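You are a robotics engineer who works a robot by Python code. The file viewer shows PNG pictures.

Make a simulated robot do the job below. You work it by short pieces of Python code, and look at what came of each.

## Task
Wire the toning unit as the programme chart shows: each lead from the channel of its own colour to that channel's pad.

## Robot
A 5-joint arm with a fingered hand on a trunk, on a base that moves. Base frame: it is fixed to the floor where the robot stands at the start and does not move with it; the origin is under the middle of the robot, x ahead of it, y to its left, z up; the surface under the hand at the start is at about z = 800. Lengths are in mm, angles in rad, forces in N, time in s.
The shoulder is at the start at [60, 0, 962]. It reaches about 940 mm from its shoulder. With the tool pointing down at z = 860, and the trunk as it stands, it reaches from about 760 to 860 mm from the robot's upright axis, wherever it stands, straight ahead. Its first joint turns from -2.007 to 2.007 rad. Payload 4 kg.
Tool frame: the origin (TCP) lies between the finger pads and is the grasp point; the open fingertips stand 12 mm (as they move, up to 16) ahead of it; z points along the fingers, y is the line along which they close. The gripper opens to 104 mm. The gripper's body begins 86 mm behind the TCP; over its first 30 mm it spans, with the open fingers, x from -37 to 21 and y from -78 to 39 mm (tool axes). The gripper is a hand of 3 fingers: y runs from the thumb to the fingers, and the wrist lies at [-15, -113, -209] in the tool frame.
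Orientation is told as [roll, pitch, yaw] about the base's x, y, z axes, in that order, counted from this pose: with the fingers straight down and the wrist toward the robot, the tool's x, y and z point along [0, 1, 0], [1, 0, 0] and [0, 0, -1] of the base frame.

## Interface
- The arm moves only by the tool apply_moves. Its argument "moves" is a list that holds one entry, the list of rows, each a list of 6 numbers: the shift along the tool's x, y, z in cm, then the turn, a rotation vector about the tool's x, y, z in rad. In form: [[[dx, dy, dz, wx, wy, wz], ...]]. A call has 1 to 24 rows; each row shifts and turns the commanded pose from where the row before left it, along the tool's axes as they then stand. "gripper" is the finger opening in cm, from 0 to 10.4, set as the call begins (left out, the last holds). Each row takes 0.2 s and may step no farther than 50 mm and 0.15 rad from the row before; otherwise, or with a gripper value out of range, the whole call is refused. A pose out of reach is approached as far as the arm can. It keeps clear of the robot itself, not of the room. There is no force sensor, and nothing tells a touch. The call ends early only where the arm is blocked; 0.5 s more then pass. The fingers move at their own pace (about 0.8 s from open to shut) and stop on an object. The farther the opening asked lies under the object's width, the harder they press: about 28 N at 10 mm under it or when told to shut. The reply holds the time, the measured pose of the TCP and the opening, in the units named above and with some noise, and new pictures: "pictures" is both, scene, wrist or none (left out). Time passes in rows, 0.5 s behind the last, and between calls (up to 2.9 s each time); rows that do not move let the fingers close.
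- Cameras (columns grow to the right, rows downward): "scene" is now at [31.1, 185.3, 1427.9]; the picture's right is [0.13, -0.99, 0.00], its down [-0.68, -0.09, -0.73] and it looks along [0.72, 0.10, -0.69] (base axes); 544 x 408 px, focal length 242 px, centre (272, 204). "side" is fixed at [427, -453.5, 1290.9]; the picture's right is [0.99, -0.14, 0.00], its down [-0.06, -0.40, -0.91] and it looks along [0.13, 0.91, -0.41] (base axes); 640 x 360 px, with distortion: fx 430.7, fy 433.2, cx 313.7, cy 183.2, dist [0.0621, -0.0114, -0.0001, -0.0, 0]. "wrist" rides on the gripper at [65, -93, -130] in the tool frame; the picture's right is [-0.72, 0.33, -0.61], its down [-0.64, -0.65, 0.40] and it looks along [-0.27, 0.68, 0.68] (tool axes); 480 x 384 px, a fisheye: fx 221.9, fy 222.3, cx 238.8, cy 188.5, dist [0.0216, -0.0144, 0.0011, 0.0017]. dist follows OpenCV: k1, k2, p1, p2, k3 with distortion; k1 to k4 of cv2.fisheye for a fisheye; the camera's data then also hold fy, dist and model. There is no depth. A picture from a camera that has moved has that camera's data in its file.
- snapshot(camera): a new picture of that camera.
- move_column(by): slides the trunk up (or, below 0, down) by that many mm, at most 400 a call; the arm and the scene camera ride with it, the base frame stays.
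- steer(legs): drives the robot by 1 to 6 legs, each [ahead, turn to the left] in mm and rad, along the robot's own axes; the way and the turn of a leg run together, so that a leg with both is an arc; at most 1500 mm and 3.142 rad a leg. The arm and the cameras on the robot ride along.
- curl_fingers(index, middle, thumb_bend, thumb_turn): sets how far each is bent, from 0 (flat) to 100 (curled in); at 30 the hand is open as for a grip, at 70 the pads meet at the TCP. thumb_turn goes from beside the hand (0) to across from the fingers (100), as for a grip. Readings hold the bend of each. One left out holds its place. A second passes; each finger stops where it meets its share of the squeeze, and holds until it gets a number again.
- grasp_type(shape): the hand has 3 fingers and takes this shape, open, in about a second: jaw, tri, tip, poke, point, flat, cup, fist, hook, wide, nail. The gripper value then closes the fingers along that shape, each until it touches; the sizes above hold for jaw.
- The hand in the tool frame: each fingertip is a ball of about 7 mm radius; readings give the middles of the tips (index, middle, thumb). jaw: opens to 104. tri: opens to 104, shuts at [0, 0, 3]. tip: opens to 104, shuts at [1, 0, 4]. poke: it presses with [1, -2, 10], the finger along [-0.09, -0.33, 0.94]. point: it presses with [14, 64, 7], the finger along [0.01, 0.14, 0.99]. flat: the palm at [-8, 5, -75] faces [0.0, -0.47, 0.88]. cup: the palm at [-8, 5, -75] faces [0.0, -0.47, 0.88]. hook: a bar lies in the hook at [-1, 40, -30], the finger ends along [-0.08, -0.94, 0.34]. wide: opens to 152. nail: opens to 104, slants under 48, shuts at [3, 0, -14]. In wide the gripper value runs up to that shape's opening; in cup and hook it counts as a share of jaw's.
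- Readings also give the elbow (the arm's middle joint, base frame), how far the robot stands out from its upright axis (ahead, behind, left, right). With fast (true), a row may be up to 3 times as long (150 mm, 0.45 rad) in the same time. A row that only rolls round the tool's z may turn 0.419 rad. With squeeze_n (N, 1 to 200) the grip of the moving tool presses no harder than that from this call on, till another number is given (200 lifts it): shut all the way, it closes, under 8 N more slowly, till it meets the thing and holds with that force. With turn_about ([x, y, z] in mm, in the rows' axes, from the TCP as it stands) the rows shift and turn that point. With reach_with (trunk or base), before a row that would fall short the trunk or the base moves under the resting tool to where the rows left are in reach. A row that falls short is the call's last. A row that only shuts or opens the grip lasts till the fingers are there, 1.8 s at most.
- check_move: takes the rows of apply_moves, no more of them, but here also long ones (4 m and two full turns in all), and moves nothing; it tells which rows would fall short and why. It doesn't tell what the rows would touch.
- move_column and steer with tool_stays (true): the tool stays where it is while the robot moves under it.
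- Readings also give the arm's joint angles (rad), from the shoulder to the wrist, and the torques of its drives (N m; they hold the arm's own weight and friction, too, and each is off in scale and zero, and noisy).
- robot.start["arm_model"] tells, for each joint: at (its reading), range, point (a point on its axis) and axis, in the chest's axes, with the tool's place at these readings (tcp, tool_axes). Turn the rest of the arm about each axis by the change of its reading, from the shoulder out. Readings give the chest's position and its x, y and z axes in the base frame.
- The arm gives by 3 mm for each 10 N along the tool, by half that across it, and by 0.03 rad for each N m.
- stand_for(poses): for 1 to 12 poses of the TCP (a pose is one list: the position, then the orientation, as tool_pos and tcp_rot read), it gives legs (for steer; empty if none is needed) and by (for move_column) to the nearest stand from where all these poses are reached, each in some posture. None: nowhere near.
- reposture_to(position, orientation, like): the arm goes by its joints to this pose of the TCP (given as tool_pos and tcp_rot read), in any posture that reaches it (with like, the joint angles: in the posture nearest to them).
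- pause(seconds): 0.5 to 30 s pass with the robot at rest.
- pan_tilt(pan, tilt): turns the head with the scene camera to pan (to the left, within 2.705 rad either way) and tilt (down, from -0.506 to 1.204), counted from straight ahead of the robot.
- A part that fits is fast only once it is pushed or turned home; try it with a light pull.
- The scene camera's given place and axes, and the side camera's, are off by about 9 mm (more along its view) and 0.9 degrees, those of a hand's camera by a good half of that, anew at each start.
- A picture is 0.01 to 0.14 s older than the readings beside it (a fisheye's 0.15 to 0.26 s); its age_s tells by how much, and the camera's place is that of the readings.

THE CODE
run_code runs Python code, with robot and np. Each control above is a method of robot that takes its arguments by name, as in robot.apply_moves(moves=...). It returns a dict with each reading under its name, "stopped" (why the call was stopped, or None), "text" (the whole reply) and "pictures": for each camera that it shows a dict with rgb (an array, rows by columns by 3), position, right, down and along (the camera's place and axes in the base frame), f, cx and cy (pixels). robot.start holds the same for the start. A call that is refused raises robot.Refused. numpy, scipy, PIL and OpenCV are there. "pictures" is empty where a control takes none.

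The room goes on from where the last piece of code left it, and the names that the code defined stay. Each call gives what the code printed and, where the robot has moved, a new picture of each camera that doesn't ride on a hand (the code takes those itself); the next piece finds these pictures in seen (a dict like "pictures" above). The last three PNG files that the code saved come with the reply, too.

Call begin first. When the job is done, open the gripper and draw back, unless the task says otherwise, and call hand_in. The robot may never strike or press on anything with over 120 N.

Request:
begin()

```text
The code runs in /workdir/runs/start0.
time_s: 0.0
tool_pos: [561.1, 369.9, 1019.3]
tcp_rot: [0.005, 0.0, 0.602]
width: 103.8
shape: jaw
bend: [30.0, 30.0, 30.0, 97.0]
fingertips: [[6.0, 58.9, 3.2], [-12.3, 58.7, 3.8], [0.3, -59.5, 1.9]]
joint angles: [-0.611, 0.361, 0.0, 1.419, 0.0, 0.714, 0.009]
joint torques: [-1.35, -16.89, -1.85, -8.39, 0.16, -0.87, 0.23]
elbow: [187.0, 90.3, 1266.8]
trunk travel left (down, up): [-475.0, 515.0]
robot x, y, heading: [1.9, 2.2, -0.005]
stands out: [636.0, 286.0, 419.0, 326.0]
chest position: [0.1, 0.7, 961.8]
chest axes: [[1.0, 0.0, 0.0], [0.0, 1.0, -0.0002], [0.0, 0.0002, 1.0]]
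head pan, tilt: [0.134, 0.757]
at 0 s; pictures: scene, side
```

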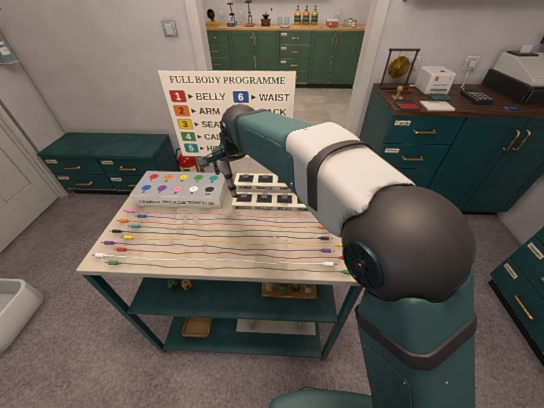

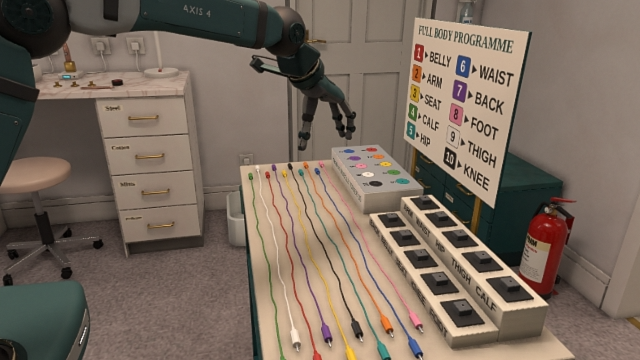

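```python
from PIL import Image
import cv2, json
print({k:(v if k not in('pictures','text') else None) for k,v in robot.start.items()})
print(robot.start['text'])
def save(p,name,s=2,crop=None):
    im=p['rgb'] if isinstance(p,dict) else p
    if crop: im=im[crop[1]:crop[3],crop[0]:crop[2]]
    im=cv2.resize(np.ascontiguousarray(im),None,fx=s,fy=s,interpolation=cv2.INTER_CUBIC)
    Image.fromarray(im).save(name)
P=robot.start['pictures']
for k in P: print(k,{a:b for a,b in P[k].items() if a!='rgb'})
save(P['scene'],'a.png',4,(60,50,380,300))
save(P['side'],'b.png',3,(220,0,600,360))
r=robot.snapshot(camera='wrist')
print(r['text'])
w=r['pictures']['wrist'];print({a:b for a,b in w.items() if a!='rgb'})
save(w,'c.png',2)
```

```text
{'stopped': None, 'text': None, 'time_s': 0.0, 'tool_pos': [561.1, 369.9, 1019.3], 'tcp_rot': [0.005, 0.0, 0.602], 'width': 103.8, 'shape': 'jaw', 'bend': [30.0, 30.0, 30.0, 97.0], 'fingertips': [[6.0, 58.9, 3.2], [-12.3, 58.7, 3.8], [0.3, -59.5, 1.9]], 'joint angles': [-0.611, 0.361, 0.0, 1.419, 0.0, 0.714, 0.009], 'joint torques': [-1.35, -16.89, -1.85, -8.39, 0.16, -0.87, 0.23], 'elbow': [187.0, 90.3, 1266.8], 'trunk travel left (down, up)': [-475.0, 515.0], 'robot x, y, heading': [1.9, 2.2, -0.005], 'stands out': [636.0, 286.0, 419.0, 326.0], 'chest position': [0.1, 0.7, 961.8], 'chest axes': [[1.0, 0.0, 0.0], [0.0, 1.0, -0.0002], [0.0, 0.0002, 1.0]], 'head pan, tilt': [0.134, 0.757], 'pictures': None, 'arm_model': {'at': [-0.61104, 0.36216, 0.0, 1.41913, 0.0, 0.71454, 0.0089], 'range': [[-1.95477, 1.95477], [-0.31416, 2.70526], [0.0, 0.0], [0.03491, 2.56563], [0.0, 0.0], [-2.00713, 2.00713], [-3.00197, 3.00197]], 'point': [[60.0, -0.1, -99.9], [60.0, -0.2, 0.1], [89.5, 20.5, 95.3], [187.1, 88.8, 304.2], [284.4, 156.9, 317.1], [477.5, 292.2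, 266.7], [512.0, 316.4, 210.8]], 'axis': [[0.0, 0.0002, -1.0], [-0.5737, 0.8191, 0.0001], [0.0, 0.0, 0.0], [-0.5737, 0.8191, 0.0001], [0.0, 0.0, 0.0], [-0.5737, 0.8191, 0.0001], [0.493, 0.3454, -0.7985]], 'slides': [False, False, False, False, False, False, False], 'tcp': [561.7, 370.1, 57.6], 'tool_axes': [[-0.5678, 0.8232, 0.0055], [0.8232, 0.5678, 0.0002], [-0.003, 0.0046, -1.0]]}}
time_s: 0.0
tool_pos: [561.1, 369.9, 1019.3]
tcp_rot: [0.005, 0.0, 0.602]
width: 103.8
shape: jaw
bend: [30.0, 30.0, 30.0, 97.0]
fingertips: [[6.0, 58.9, 3.2], [-12.3, 58.7, 3.8], [0.3, -59.5, 1.9]]
joint angles: [-0.611, 0.361, 0.0, 1.419, 0.0, 0.714, 0.009]
joint torques: [-1.35, -16.89, -1.85, -8.39, 0.16, -0.87, 0.23]
elbow: [187.0, 90.3, 1266.8]
trunk travel left (down, up): [-475.0, 515.0]
robot x, y, heading: [1.9, 2.2, -0.005]
stands out: [636.0, 286.0, 419.0, 326.0]
chest position: [0.1, 0.7, 961.8]
chest axes: [[1.0, 0.0, 0.0], [0.0, 1.0, -0.0002], [0.0, 0.0002, 1.0]]
head pan, tilt: [0.134, 0.757]
scene {'position': array([  31.1,  185.3, 1427.9]), 'right': array([ 1.334e-01, -9.911e-01,  2.000e-04]), 'down': array([-0.681 , -0.0918, -0.7265]), 'along': array([ 0.7201,  0.0968, -0.6871]), 'f': 241.7, 'cx': 272.0, 'cy': 204.0, 'age_s': 0.016}
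wrist {'position': array([ 449.7,  369.8, 1150.6]), 'right': array([ 0.6801, -0.4095,  0.6081]), 'down': array([-0.1736, -0.8958, -0.4091]), 'along': array([ 0.7123,  0.1726, -0.6803]), 'f': 221.9, 'cx': 238.8, 'cy': 188.5, 'fy': 222.3, 'dist': array([ 0.0216, -0.0144,  0.0011,  0.0017]), 'model': 'fisheye', 'age_s': 0.224}
side {'position': array([ 427. , -453.5, 1290.9]), 'right': array([ 0.9904, -0.1382,  0.    ]), 'down': array([-0.056 , -0.4012, -0.9143]), 'along': array([ 0.1263,  0.9055, -0.4051]), 'f': 430.7, 'cx': 313.7, 'cy': 183.2, 'fy': 433.2, 'dist': array([ 0.0621, -0.0114, -0.0001, -0.    ,  0.    ]), 'model': 'radial', 'age_s': 0.037}
taken
{'position': array([ 449.7,  369.8, 1150.6]), 'right': array([ 0.6801, -0.4095,  0.6081]), 'down': array([-0.1736, -0.8958, -0.4091]), 'along': array([ 0.7123,  0.1726, -0.6803]), 'f': 221.9, 'cx': 238.8, 'cy': 188.5, 'fy': 222.3, 'dist': array([ 0.0216, -0.0144,  0.0011,  0.0017]), 'model': 'fisheye', 'age_s': 0.224}
at 0 s; pictures: a.png, b.png, c.png
```

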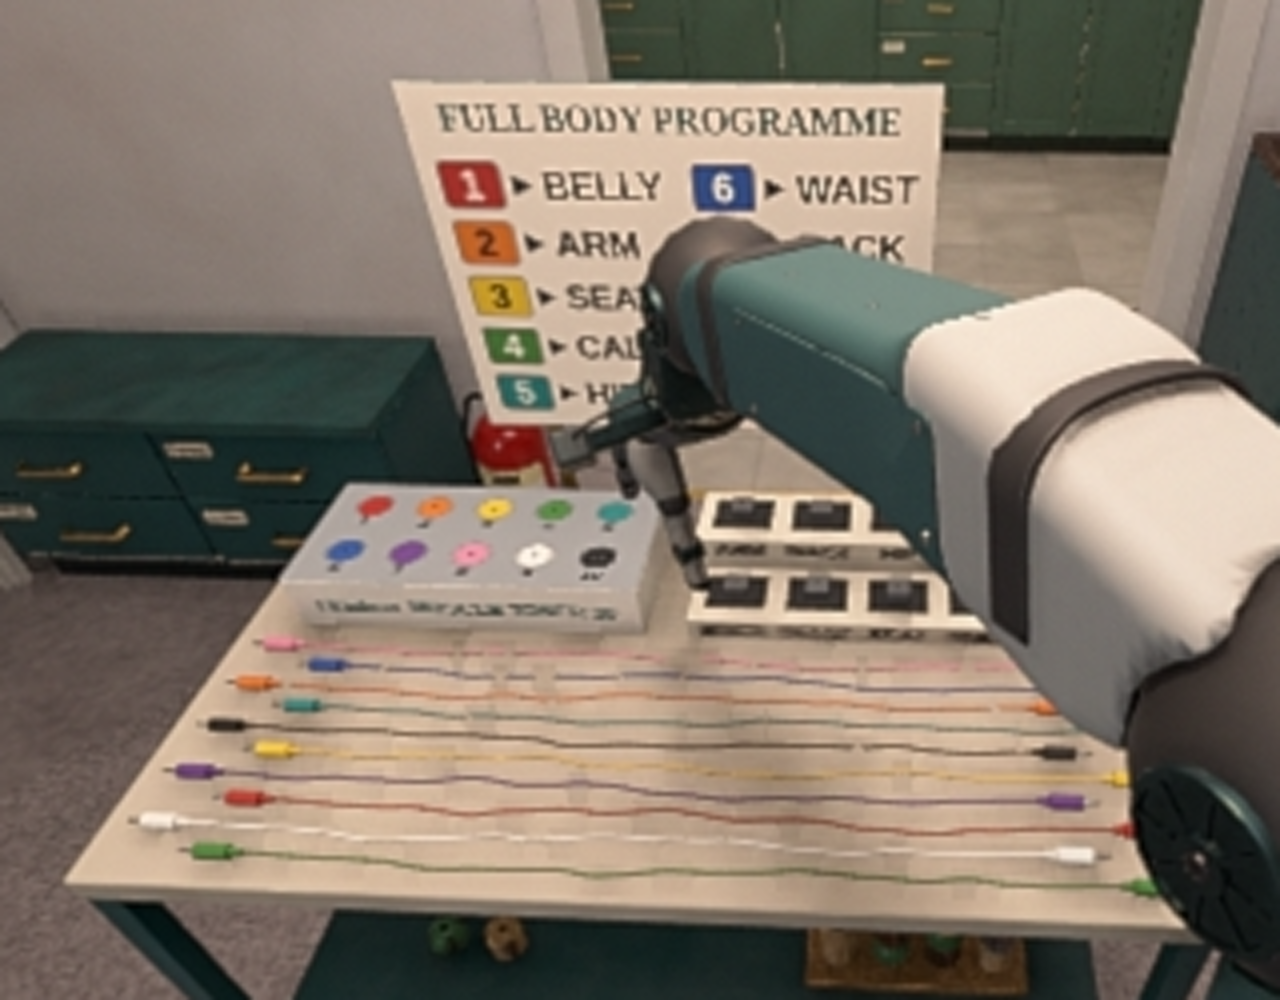

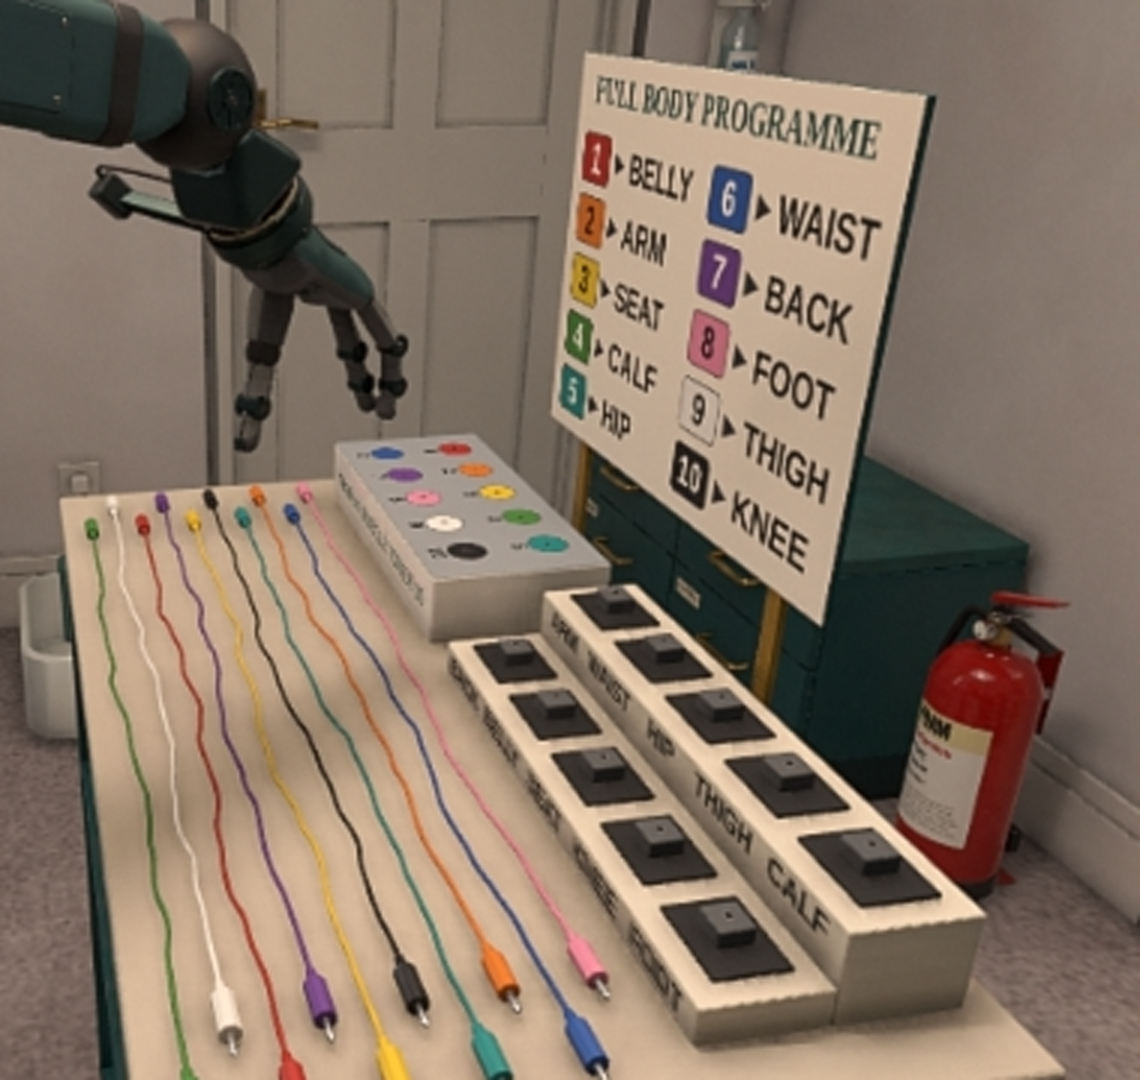

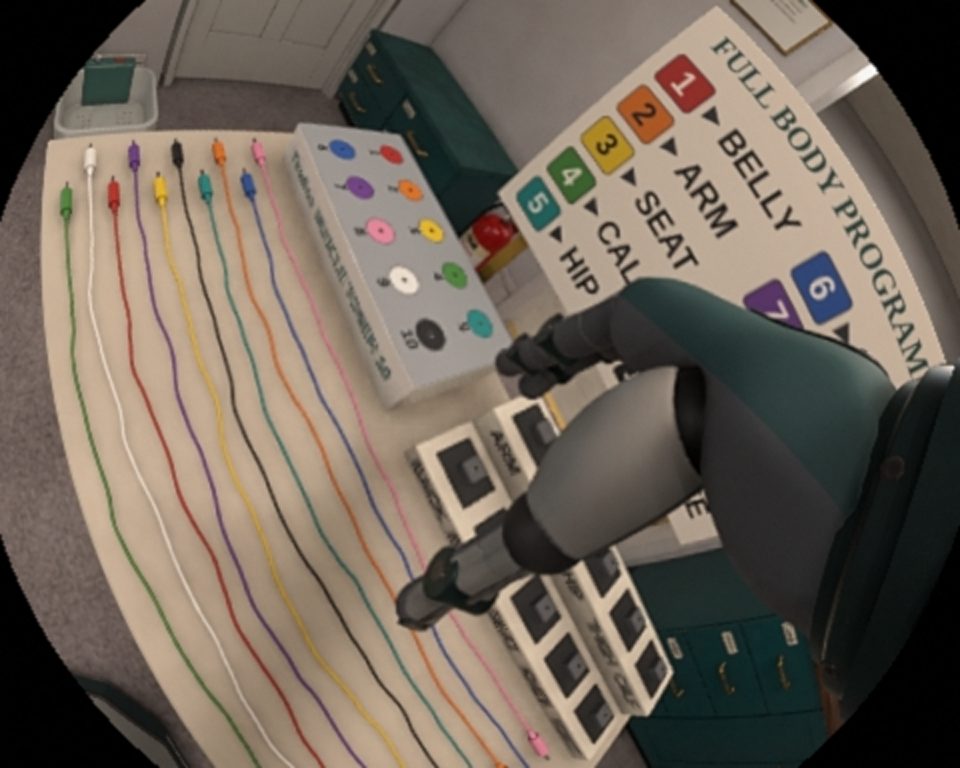

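```python
import time
from scipy.spatial.transform import Rotation as Rot
from scipy.optimize import least_squares
np.set_printoptions(precision=3,suppress=True,linewidth=160)
R0=np.array([[0,1,0],[1,0,0],[0,0,-1.]]).T
def rpy2R(r): return Rot.from_euler('xyz',r).as_matrix()@R0
def R2rpy(R): return Rot.from_matrix(R@R0.T).as_euler('xyz')
def camR(c): return np.array([c['right'],c['down'],c['along']]).T
def ray_c(c,uv):
    uv=np.array(uv,float).reshape(-1,1,2)
    K=np.array([[c['f'],0,c['cx']],[0,c.get('fy',c['f']),c['cy']],[0,0,1]])
    if c.get('model')=='fisheye':
        m=(uv[:,0]-[c['cx'],c['cy']])/[c['f'],c['fy']]; td=np.linalg.norm(m,axis=1)+1e-12; t=td.copy(); k=c['dist']
        for i in range(20): t=td/(1+k[0]*t**2+k[1]*t**4+k[2]*t**6+k[3]*t**8)
        return np.c_[m/td[:,None]*np.sin(t)[:,None],np.cos(t)]
    n=cv2.undistortPoints(uv,K,c.get('dist',np.zeros(5)))[:,0]
    d=np.c_[n,np.ones(len(n))]; return d/np.linalg.norm(d,axis=1)[:,None]
def proj_c(c,X):
    X=np.array(X,float).reshape(-1,3)
    if c.get('model')=='fisheye':
        r=np.linalg.norm(X[:,:2],axis=1)+1e-12; t=np.arctan2(r,X[:,2]); k=c['dist']
        td=t*(1+k[0]*t**2+k[1]*t**4+k[2]*t**6+k[3]*t**8)
        m=X[:,:2]*(td/r)[:,None]
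    else:
        m=X[:,:2]/X[:,2:]
        if 'dist' in c:
            k=c['dist']; r2=(m**2).sum(1); m=m*(1+k[0]*r2+k[1]*r2**2+k[4]*r2**3)[:,None]
    return m*[c['f'],c.get('fy',c['f'])]+[c['cx'],c['cy']]
def proj(c,X): return proj_c(c,(np.array(X,float).reshape(-1,3)-c['position'])@camR(c))
def rays(c,uv): return ray_c(c,uv)@camR(c).T
def onz(c,uv,z):
    d=rays(c,uv); return c['position']+d*((z-c['position'][2])/d[:,2])[:,None]
def tri(obs):
    A=np.zeros((3,3));b=np.zeros(3)
    for c,uv in obs:
        d=rays(c,uv)[0]; M=np.eye(3)-np.outer(d,d); A+=M; b+=M@c['position']
    return np.linalg.solve(A,b)
sc,sd,wr=P['scene'],P['side'],w
f=lambda u,v:(60+u/4,50+v/4)
g=lambda u,v:(220+u/3,v/3)
h=lambda u,v:(u/2,v/2)
for n,a,b,c in [('red',(374,506),(455,449),(391,154)),('blue',(343,552),(387,453),(342,149)),('teal',(615,512),(547,544),(479,323)),('black',(597,557),(466,550),(429,334)),('pinkL',(278,644),(305,491),(259,153)),('greenL',(211,851),(92,528),(66,204)),('tablecorner',(66,882),(60,497),(48,141))]:
    print(n,tri([(sc,f(*a)),(sd,g(*b)),(wr,h(*c))]))
print('whiteR',tri([(sc,f(1076,855)),(sd,g(228,1015))]))
print('chart',tri([(sc,f(392,82)),(sd,g(585,54))]),tri([(sc,f(944,86)),(sd,g(926,96))]),tri([(sc,f(490,424)),(sd,g(552,415))]))
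print('BACK',tri([(sc,f(737,585)),(sd,g(517,645))]),'ARM',tri([(sc,f(743,506)),(sd,g(615,594))]))
for i in range(4):
    r=robot.pause(seconds=0.5); print(r['tool_pos'],r['tcp_rot'],r['joint angles'],r['chest position'],r['robot x, y, heading'])
r=robot.grasp_type(shape='tip'); print(r['text'])
for gp in (6,4,2.5,1.2):
    r=robot.apply_moves(moves=[[[0]*6]],gripper=gp,pictures='wrist'); print(gp,r['width'],r['bend'],r['fingertips'])
save(r['pictures']['wrist'],'c.png',2)
s=robot.snapshot(camera='side')['pictures']['side'];save(s,'b.png',5,(240,20,400,170))
```

```text
red [779.66  772.78  837.181]
blue [708.071 771.525 834.663]
teal [786.672 512.5   845.904]
black [715.826 508.835 845.074]
pinkL [631.377 823.452 774.412]
greenL [399.318 744.474 776.632]
tablecorner [364.562 852.003 769.642]
whiteR [467.376  69.399 789.361]
chart [ 834.958  661.508 1215.658] [ 860.433  221.155 1219.46 ] [833.327 662.546 902.24 ]
BACK [719.634 387.721 814.263] ARM [797.812 395.624 849.119]
[561.1, 370.0, 1019.5] [0.005, 0.0, 0.602] [-0.611, 0.361, 0.0, 1.419, 0.0, 0.714, 0.009] [0.1, 0.7, 961.8] [1.9, 2.2, -0.005]
[561.1, 369.9, 1019.4] [0.005, 0.0, 0.602] [-0.611, 0.361, 0.0, 1.419, 0.0, 0.714, 0.009] [0.1, 0.7, 961.8] [1.9, 2.2, -0.005]
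[561.1, 369.9, 1019.4] [0.005, 0.0, 0.602] [-0.611, 0.361, 0.0, 1.419, 0.0, 0.714, 0.009] [0.1, 0.7, 961.8] [1.9, 2.2, -0.005]
[561.1, 369.9, 1019.4] [0.005, 0.0, 0.602] [-0.611, 0.361, 0.0, 1.419, 0.0, 0.714, 0.009] [0.1, 0.7, 961.8] [1.9, 2.2, -0.005]
time_s: 2.9
tool_pos: [561.1, 369.9, 1019.4]
tcp_rot: [0.005, 0.0, 0.602]
width: 98.1
shape: tip
bend: [31.0, 90.0, 30.0, 97.0]
fingertips: [[-0.6, 58.7, 2.5], [-9.2, -3.1, -42.1], [0.3, -59.5, 1.9]]
joint angles: [-0.611, 0.361, 0.0, 1.419, 0.0, 0.714, 0.009]
joint torques: [-0.74, -17.49, -2.23, -8.48, 0.18, -0.83, 0.16]
elbow: [187.0, 90.3, 1266.8]
trunk travel left (down, up): [-475.0, 515.0]
robot x, y, heading: [1.9, 2.2, -0.005]
stands out: [621.0, 286.0, 414.0, 326.0]
chest position: [0.1, 0.7, 961.8]
chest axes: [[1.0, 0.0, 0.0], [0.0, 1.0, -0.0002], [0.0, 0.0002, 1.0]]
head pan, tilt: [0.134, 0.757]
6 44.0 [58.0, 94.0, 53.0, 100.0] [[1.9, 23.1, 2.2], [-9.4, -4.2, -49.0], [1.3, -27.8, 3.3]]
4 38.4 [57.0, 93.0, 55.0, 100.0] [[0.8, 23.9, 4.0], [-8.9, -3.8, -48.6], [1.1, -26.0, 2.6]]
2.5 21.6 [61.0, 93.0, 62.0, 100.0] [[-0.8, 17.5, 3.6], [-9.3, -3.9, -47.4], [-0.2, -19.0, 2.9]]
1.2 13.3 [71.0, 94.0, 65.0, 100.0] [[2.0, 6.6, 1.8], [-9.4, -3.9, -49.3], [0.6, -8.5, 1.2]]
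at 8 s; pictures: scene, side, c.png, b.png
```

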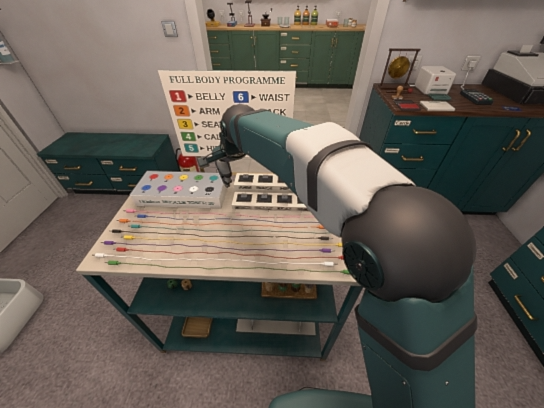

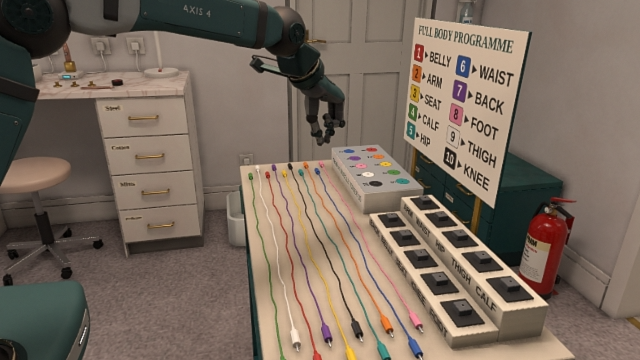

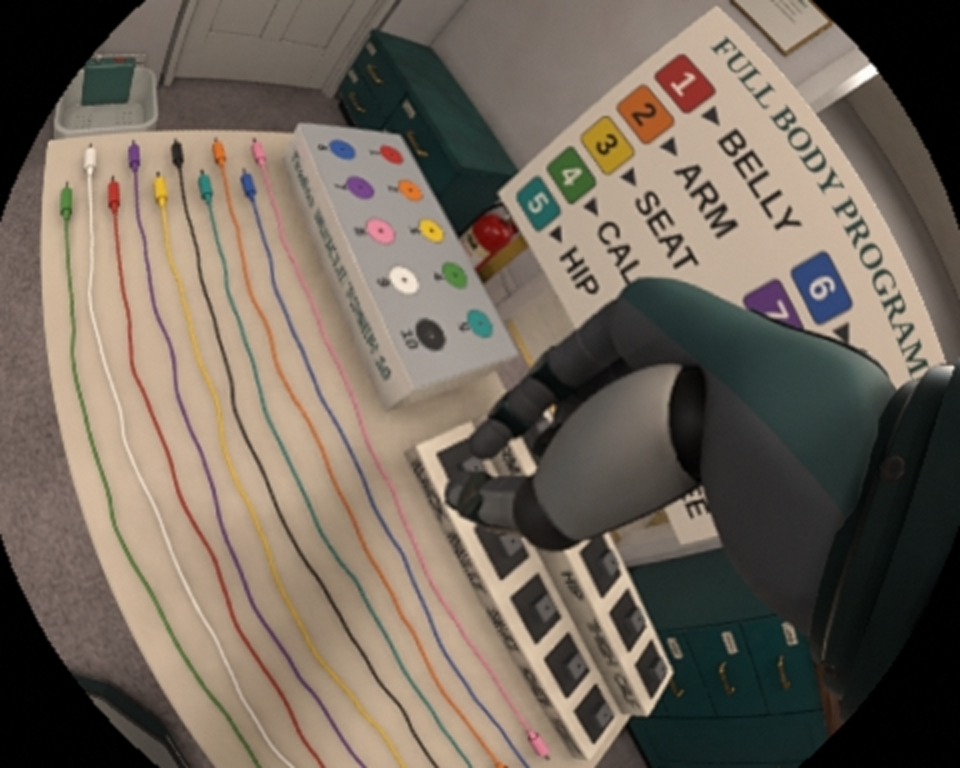

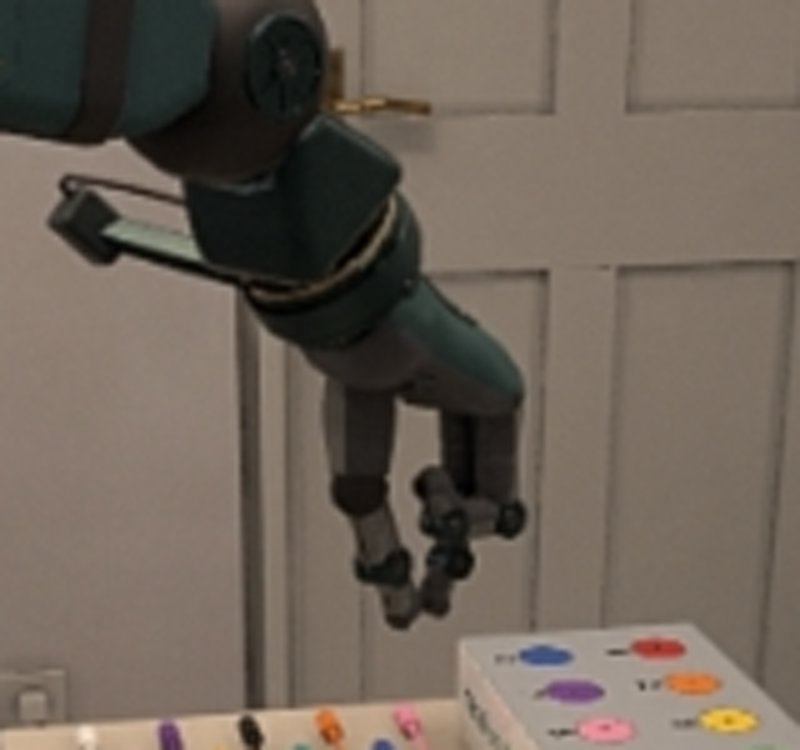

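```python
ims=[]
for pan,tilt in [(0,1.2),(1.2,0.9),(2.5,0.9),(-2.5,0.9),(-1.3,0.9),(0.5,0.9)]:
    r=robot.pan_tilt(pan=pan,tilt=tilt); ims.append(r['pictures']['scene'])
Image.fromarray(np.vstack([np.hstack([i['rgb'] for i in ims[:3]]),np.hstack([i['rgb'] for i in ims[3:]])])).save('a.png')
for gp in (6,4,3,2.5,1.2,0):
    r=robot.apply_moves(moves=[[[0]*6]*5],gripper=gp); print(gp,r['width'],r['bend'],r['fingertips'])
r=robot.apply_moves(moves=[[[0]*6]*5],gripper=3.5); print(r['text'])
```

```text
6 58.9 [47.0, 93.0, 47.0, 100.0] [[-0.8, 36.8, 3.1], [-9.5, -4.1, -47.1], [0.2, -38.1, 3.4]]
4 40.4 [54.0, 93.0, 54.0, 100.0] [[0.1, 27.3, 4.0], [-9.5, -4.1, -47.1], [-0.1, -28.5, 3.4]]
3 26.9 [57.0, 93.0, 60.0, 100.0] [[1.4, 21.8, 3.8], [-9.5, -4.1, -47.1], [0.3, -22.9, 3.1]]
2.5 23.7 [60.0, 93.0, 61.0, 100.0] [[0.1, 18.6, 3.8], [-9.5, -4.1, -47.1], [-0.6, -20.7, 2.8]]
1.2 13.4 [65.0, 93.0, 65.0, 100.0] [[0.0, 12.8, 4.6], [-9.5, -4.1, -47.1], [0.3, -13.9, 3.5]]
0 0.0 [70.0, 100.0, 71.0, 100.0] [[2.2, 2.9, 3.6], [-9.0, -2.8, -56.7], [-2.9, -2.1, 0.9]]
time_s: 33.8
tool_pos: [561.1, 369.9, 1019.4]
tcp_rot: [0.005, 0.0, 0.602]
width: 36.0
shape: tip
bend: [56.0, 93.0, 56.0, 100.0]
fingertips: [[-0.9, 23.8, 4.1], [-8.2, -4.2, -46.9], [-0.2, -25.0, 2.9]]
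joint angles: [-0.611, 0.361, 0.0, 1.419, 0.0, 0.714, 0.009]
joint torques: [-1.34, -16.55, -1.53, -8.36, 0.23, -0.82, 0.19]
elbow: [187.0, 90.3, 1266.8]
joints allow a turn about the tool's z of: [0.0, 0.0]
trunk travel left (down, up): [-475.0, 515.0]
robot x, y, heading: [1.9, 2.2, -0.005]
stands out: [609.0, 286.0, 410.0, 326.0]
chest position: [0.1, 0.7, 961.8]
chest axes: [[1.0, 0.0, 0.0], [0.0, 1.0, -0.0002], [0.0, 0.0002, 1.0]]
head pan, tilt: [0.497, 0.901]
at 34 s; pictures: scene, side, a.png
```

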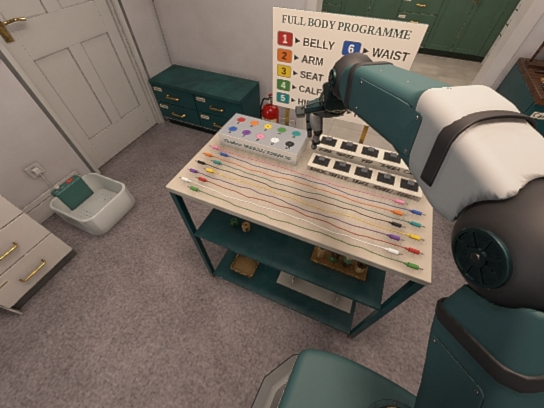

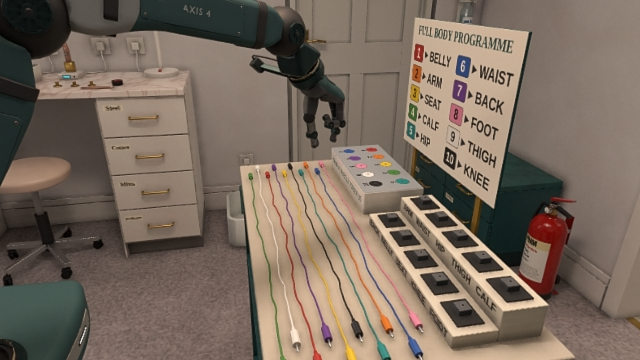

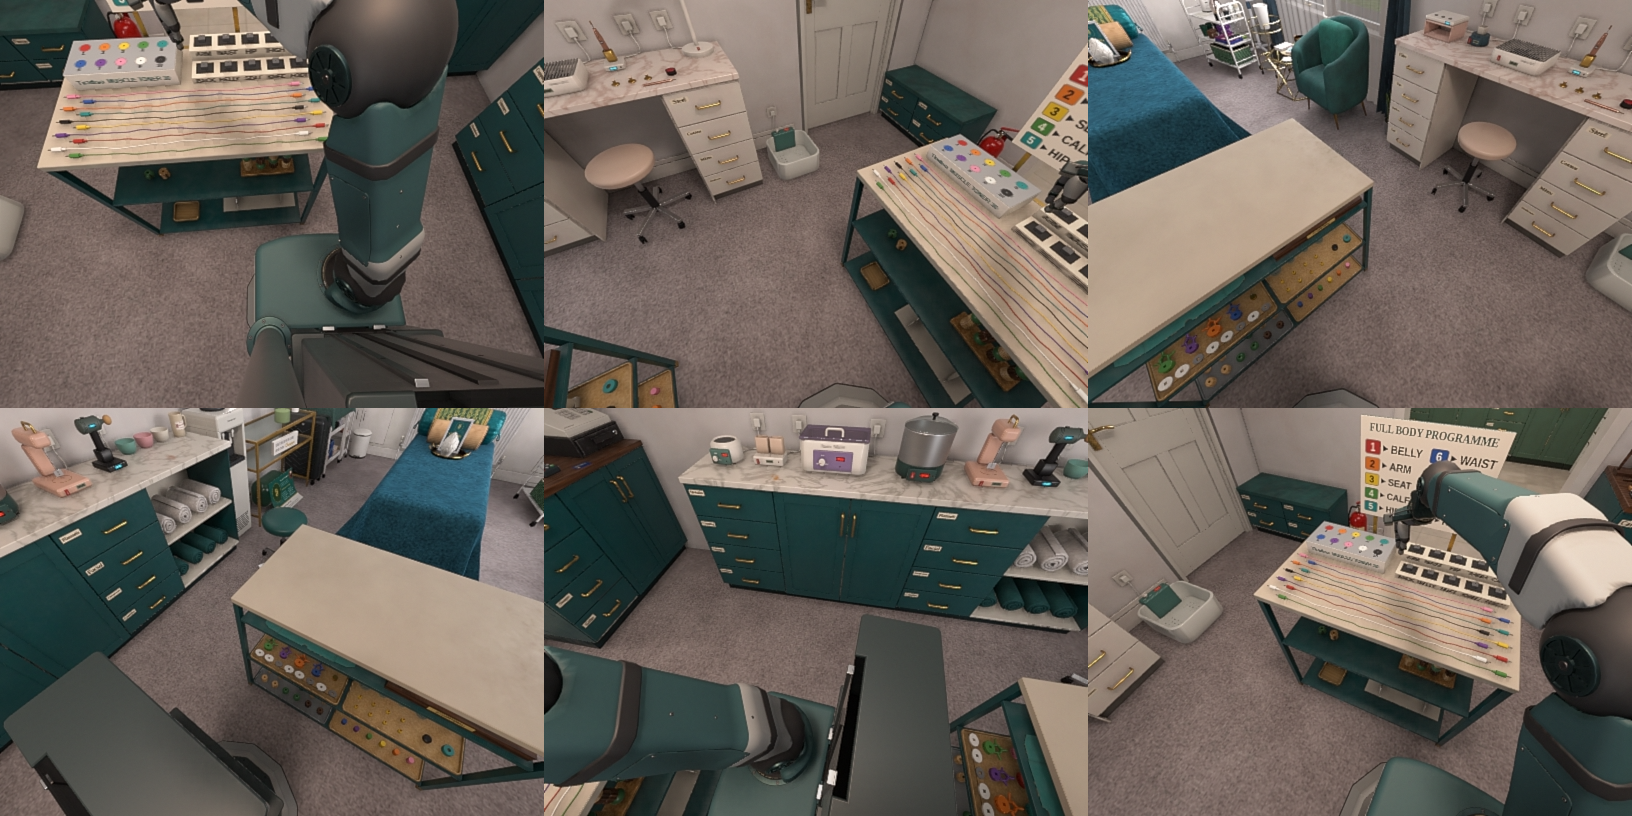

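```python
print('rear table', onz(ims[2],[(1372-1088,181),(1088-1088,368)],790), onz(ims[3],[(233,600-408),(540,755-408)],790))
print('rear legs floor', onz(ims[2],[(1365-1088,272)],0),onz(ims[3],[(248,680-408)],0))
print('front legs floor', onz(ims[0],[(160,233),(305,221)],0), 'edge',onz(ims[0],[(39,167),(325,147)],790))
for z in (100,200,300): print('base',z, onz(ims[0],[(248,290),(250,310)],z),onz(ims[1],[(845-544,383),(880-544,392),(805-544,398)],z))
print('shelf',onz(ims[0],[(257,250),(275,238),(330,234),(258,318)],800))
am=robot.start['arm_model']
AT=np.array(am['at']);PT=np.array(am['point']);AX=np.array(am['axis']);RG=np.array(am['range'])
TCP0=np.array(am['tcp']);TA=np.array(am['tool_axes']).T
U,_,Vt=np.linalg.svd(TA);TA=U@Vt
JI=[0,1,3,5,6]
def fk_chest(q,allp=False):
    R=np.eye(3);t=np.zeros(3);pts=[]
    for k,j in enumerate(JI):
        a=AX[j]/np.linalg.norm(AX[j]); Rj=Rot.from_rotvec(a*(q[k]-AT[j])).as_matrix()
        pts.append(R@PT[j]+t)
        t=R@(PT[j]-Rj@PT[j])+t; R=R@Rj
    if allp: return R@TCP0+t,R@TA,pts
    return R@TCP0+t,R@TA
print(fk_chest(AT[JI]),rpy2R(robot.start['tcp_rot']))
print(TA.T@AX[6], TA.T@(PT[5]-TCP0))
```

```text
rear table [[-580.879  615.728  790.   ]
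 [-512.891 -217.453  790.   ]] [[-485.405 -311.895  790.   ]
 [-555.366  554.599  790.   ]]
rear legs floor [[-580.897  600.269    0.   ]] [[-512.339 -347.916    0.   ]]
front legs floor [[356.562 834.584   0.   ]
 [430.713 -25.679   0.   ]] edge [[347.139 836.123 790.   ]
 [414.514  16.852 790.   ]]
base 100 [[ 36.455 293.982 100.   ]
 [-56.015 280.849 100.   ]] [[103.545 243.162 100.   ]
 [230.207 160.529 100.   ]
 [-76.741 258.396 100.   ]]
base 200 [[ 33.675 284.637 200.   ]
 [-51.646 272.519 200.   ]] [[ 93.414 243.743 200.   ]
 [210.445 167.393 200.   ]
 [-73.164 257.818 200.   ]]
base 300 [[ 30.896 275.291 300.   ]
 [-47.277 264.189 300.   ]] [[ 83.283 244.323 300.   ]
 [190.684 174.256 300.   ]
 [-69.588 257.241 300.   ]]
shelf [[109.459 209.815 800.   ]
 [139.396 165.54  800.   ]
 [149.638  27.303 800.   ]
 [-41.757 204.19  800.   ]]
(array([561.7, 370.1,  57.6]), array([[-0.568,  0.823, -0.003],
       [ 0.823,  0.568,  0.005],
       [ 0.005,  0.   , -1.   ]])) [[-0.566  0.824 -0.003]
 [ 0.824  0.566  0.004]
 [ 0.005  0.    -1.   ]]
[0.    0.602 0.799] [ -15.169 -113.506 -209.206]
at 34 s; pictures: none, as the robot has not moved
```

```python
ST={}
def upd(r):
    if 'tool_pos' in r:
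        ST['p']=np.array(r['tool_pos'],float);ST['R']=rpy2R(r['tcp_rot']);ST['q']=np.array(r['joint angles'])[JI]
        ST['cp']=np.array(r['chest position'],float);C=np.array(r['chest axes']).T;U,_,Vt=np.linalg.svd(C);ST['cR']=U@Vt
        ST['r']=r;ST['tips']=np.array(r['fingertips']);ST['tau']=np.array(r['joint torques'])[JI]
    if r.get('stopped'): print('STOPPED:',r['stopped'])
    return r
upd(r)
def fk(q,allp=False):
    o=fk_chest(q,allp)
    if allp: return ST['cp']+ST['cR']@o[0],ST['cR']@o[1],[ST['cp']+ST['cR']@x for x in o[2]]
    return ST['cp']+ST['cR']@o[0],ST['cR']@o[1]
QL=RG[JI,0]+0.02;QH=RG[JI,1]-0.02
def ik(pw,pt,vt,vw,q0=None,dot=None):
    """tool point pt at world pw, tool direction vt along world vw"""
    q0=np.clip(ST['q'] if q0 is None else q0,QL+1e-3,QH-1e-3)
    pt=np.array(pt,float);vt=np.array(vt,float);vw=np.array(vw,float);vt=vt/np.linalg.norm(vt);vw=vw/np.linalg.norm(vw)
    def res(q):
        p,R=fk(q); return np.r_[p+R@pt-pw,300*(R@vt-vw)]
    s=least_squares(res,q0,bounds=(QL,QH),xtol=1e-10,ftol=1e-10)
    return s.x,np.linalg.norm(s.fun)
def rows_from(poses,p,R):
    rows=[]
    for pp,RR in poses:
        rows.append([float(x) for x in np.r_[R.T@(pp-p)/10,Rot.from_matrix(R.T@RR).as_rotvec()]]);p,R=pp,RR
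    return rows
def send(rows,**kw):
    for i in range(0,len(rows),24):
        last=i+24>=len(rows)
        k=dict(kw)
        if not last: k.pop('pictures',None)
        r=upd(robot.apply_moves(moves=[rows[i:i+24]],**k))
        if r.get('stopped'): break
    return r
def goq(qs,step=30,rstep=0.1,hold=0,**kw):
    qs=np.array(qs,float).reshape(-1,5);poses=[];q0=ST['q'].copy()
    for q1 in qs:
        n=1
        while True:
            ps=[fk(q0+(q1-q0)*i/n) for i in range(n+1)]
            rr=np.array(rows_from(ps[1:],*ps[0]))
            if np.linalg.norm(rr[:,:3],axis=1).max()*10<=step and np.linalg.norm(rr[:,3:],axis=1).max()<=rstep: break
            n+=1
        poses+=ps[1:];q0=q1
    return send(rows_from(poses,ST['p'],ST['R'])+[[0.]*6]*hold,**kw)
def rep(q=None):
    p,R=fk(ST['q'])
    print('p',ST['p'],'q',ST['q'],'chest z',ST['cp'][2],'model err',p-ST['p'],Rot.from_matrix(R@ST['R'].T).as_rotvec(),'w',ST['r']['width'],'tau',ST['tau'])
    if q is not None: print('   dq',ST['q']-q)
rep()
q,e=ik(np.array([450,100,1080.]),[0,0,0],[0,0,1],[0,0,-1]);print(q,e)
r=goq(q);print(r['text']);rep(q)
```

```text
p [ 561.1  369.9 1019.4] q [-0.611  0.361  1.419  0.714  0.009] chest z 961.8 model err [0.777 0.94  0.772] [ 0.001 -0.001  0.002] w 36.0 tau [ -1.34 -16.55  -8.36  -0.82   0.19]
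[-0.213 -0.294  1.991  0.807 -0.001] 4.268401931486658
time_s: 36.7
tool_pos: [455.1, 100.3, 1080.6]
tcp_rot: [-0.003, 0.006, 0.214]
width: 36.0
shape: tip
bend: [56.0, 93.0, 56.0, 100.0]
fingertips: [[-0.9, 23.8, 4.1], [-8.2, -4.2, -46.9], [-0.2, -25.0, 2.9]]
joint angles: [-0.213, -0.29, 0.0, 1.986, 0.0, 0.808, -0.003]
joint torques: [-0.55, -6.07, -1.61, -8.7, 0.25, -0.84, 0.09]
elbow: [-0.9, -15.9, 1299.3]
joints allow a turn about the tool's z of: [0.0, 0.0]
trunk travel left (down, up): [-475.0, 515.0]
robot x, y, heading: [1.9, 2.2, -0.005]
stands out: [503.0, 286.0, 326.0, 326.0]
chest position: [0.3, 0.6, 961.8]
chest axes: [[1.0, 0.0, -0.0002], [0.0, 1.0, -0.0002], [0.0002, 0.0002, 1.0]]
head pan, tilt: [0.497, 0.901]
p [ 455.1  100.3 1080.6] q [-0.213 -0.29   1.986  0.808 -0.003] chest z 961.8 model err [-0.165  0.872 -0.271] [0.001 0.003 0.001] w 36.0 tau [-0.55 -6.07 -8.7  -0.84  0.09]
   dq [-0.     0.004 -0.005  0.001 -0.002]
at 37 s; pictures: scene, side
```

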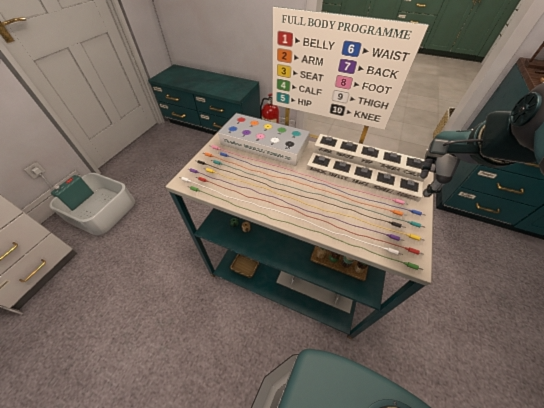

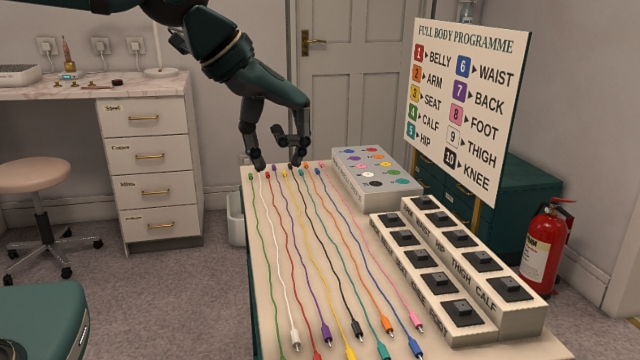

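```python
r=upd(robot.steer(legs=[[-50,0],[0,1.65]]));print(r['text'])
if not r['stopped']:
    r=upd(robot.steer(legs=[[370,0]]));print(r['robot x, y, heading'],r['chest position'])
if not r['stopped']:
    r=upd(robot.steer(legs=[[0,-1.57]]));print(r['text'])
r=upd(robot.pan_tilt(pan=-0.1,tilt=0.85))
```

```text
time_s: 41.5
tool_pos: [-197.9, 441.7, 1079.7]
tcp_rot: [-0.004, 0.009, 1.894]
width: 36.0
shape: tip
bend: [56.0, 93.0, 56.0, 100.0]
fingertips: [[-0.9, 23.8, 4.1], [-8.2, -4.2, -46.9], [-0.2, -25.0, 2.9]]
joint angles: [-0.213, -0.29, 0.0, 1.986, 0.0, 0.808, -0.005]
joint torques: [-1.2, -5.47, -1.74, -7.95, 0.17, -0.89, 0.16]
elbow: [-37.5, 2.7, 1297.2]
trunk travel left (down, up): [-475.0, 515.0]
robot x, y, heading: [-51.3, 2.5, 1.676]
stands out: [503.0, 286.0, 326.0, 326.0]
chest position: [-51.5, -0.6, 961.8]
chest axes: [[-0.1055, 0.9944, 0.0], [-0.9944, -0.1055, -0.0001], [-0.0001, 0.0, 1.0]]
head pan, tilt: [0.497, 0.901]
[-94.0, 378.5, 1.678] [-91.2, 379.3, 962.3]
time_s: 48.1
tool_pos: [348.5, 533.8, 1080.1]
tcp_rot: [-0.001, 0.009, 0.333]
width: 36.0
shape: tip
bend: [56.0, 93.0, 56.0, 100.0]
fingertips: [[-0.9, 23.8, 4.1], [-8.2, -4.2, -46.9], [-0.2, -25.0, 2.9]]
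joint angles: [-0.213, -0.291, 0.0, 1.988, 0.0, 0.808, -0.003]
joint torques: [-1.1, -6.12, -1.96, -8.14, 0.17, -0.88, 0.16]
elbow: [-89.9, 367.7, 1298.1]
trunk travel left (down, up): [-475.0, 515.0]
robot x, y, heading: [-94.2, 379.8, 0.123]
stands out: [502.0, 286.0, 326.0, 326.0]
chest position: [-91.5, 380.0, 962.4]
chest axes: [[0.9931, 0.117, 0.0], [-0.117, 0.9931, -0.0001], [0.0, 0.0001, 1.0]]
head pan, tilt: [0.497, 0.901]
at 50 s; pictures: scene, side
```

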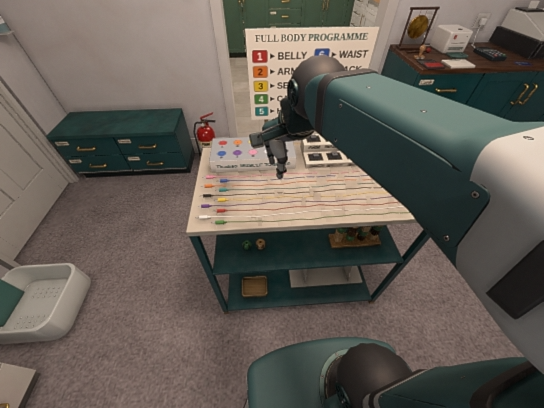

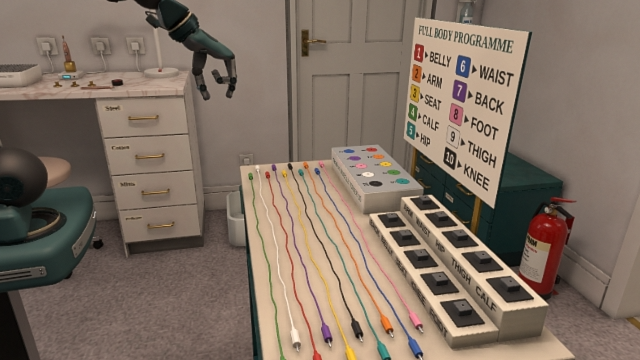

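```python
r=upd(robot.steer(legs=[[70,-0.04]]));print(r['chest position'],r['chest axes'])
RA=TA.T@AX[6];RA/=np.linalg.norm(RA)
def ikp(pw,pitch,roll,pt=(0,0,0),q0=None):
    q0=np.clip(ST['q'] if q0 is None else q0,QL+1e-3,QH-1e-3).copy();q0[4]=roll
    def res(q):
        p,R=fk(q);r=R@RA;hd=ST['cR']@np.array([np.cos(q[0]),-np.sin(q[0]),0])
        return np.r_[p+R@np.array(pt,float)-pw,300*(np.arctan2(r@hd,-r[2])-pitch),300*(q[4]-roll)]
    s=least_squares(res,q0,bounds=(QL,QH));return s.x,np.linalg.norm(s.fun)
SH=[]
def snap(cam='wrist',wait=0.5):
    if wait: upd(robot.pause(seconds=wait))
    c=dict(robot.snapshot(camera=cam)['pictures'][cam]);c['p']=ST['p'].copy();c['R']=ST['R'].copy();c['q']=ST['q'].copy();c['tips']=ST['tips'].copy();c['cam']=cam;c['id']=len(SH)
    SH.append(c);return c
def mosaic(cs,name,ncol=2,s=1.6):
    ims=[cv2.resize(np.ascontiguousarray(c['rgb'] if isinstance(c,dict) else c),None,fx=s,fy=s,interpolation=cv2.INTER_CUBIC) for c in cs]
    H=max(i.shape[0] for i in ims);W=max(i.shape[1] for i in ims);n=len(ims);nr=-(-n//ncol)
    o=np.zeros((nr*H,ncol*W,3),np.uint8)
    for k,i in enumerate(ims): o[k//ncol*H:k//ncol*H+i.shape[0],k%ncol*W:k%ncol*W+i.shape[1]]=i
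    Image.fromarray(o).save(name)
cs=[]
for pw,pi,ro in [((600,680,960),0.5,0),((690,600,940),0.6,0),((700,330,940),0.6,0),((700,130,940),0.6,0)]:
    q,e=ikp(np.array(pw,float),pi,ro);print(q,e)
    if e<1: goq(q);rep(q);cs.append(snap())
mosaic(cs,'a.png',2,2)
```

```text
[-21.9, 386.9, 962.6] [[0.997, 0.0778, -0.0004], [-0.0778, 0.997, -0.0001], [0.0004, 0.0001, 1.0]]
[-0.373  0.508  1.329  0.805  0.   ] 3.6563063387757136e-13
p [601.7 681.7 960.3] q [-0.374  0.513  1.319  0.808  0.005] chest z 962.7 model err [-0.821 -0.132  1.22 ] [0.001 0.001 0.   ] w 36.0 tau [ -2.3  -18.47  -8.2   -0.65   0.21]
   dq [-0.001  0.005 -0.01   0.003  0.005]
[-0.21   0.628  1.22   0.694  0.   ] 6.829841745666862e-13
p [689.8 600.2 940.8] q [-0.209  0.625  1.222  0.695 -0.002] chest z 962.6 model err [-0.659 -0.99   0.31 ] [-0.001 -0.     0.   ] w 36.0 tau [ -1.09 -20.72  -7.87  -0.87   0.21]
   dq [ 0.001 -0.003  0.002  0.001 -0.002]
[0.193 0.563 1.326 0.653 0.   ] 1.27105748657688e-13
p [702.1 329.7 940.7] q [ 0.194  0.567  1.318  0.654 -0.002] chest z 962.6 model err [-0.263 -0.749  0.036] [ 0.001 -0.002  0.   ] w 36.0 tau [ -0.68 -19.52  -8.45  -0.73   0.09]
   dq [ 0.001  0.004 -0.008  0.001 -0.002]
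[0.475 0.727 1.053 0.762 0.   ] 1.4741871262105473e-12
p [697.7 130.6 941.4] q [0.475 0.719 1.065 0.759 0.002] chest z 962.6 model err [ 0.107 -0.064 -0.915] [ 0.003  0.001 -0.   ] w 36.0 tau [ -0.82 -22.35  -7.92  -0.72   0.23]
   dq [ 0.    -0.008  0.012 -0.003  0.002]
at 61 s; pictures: scene, side, a.png
```

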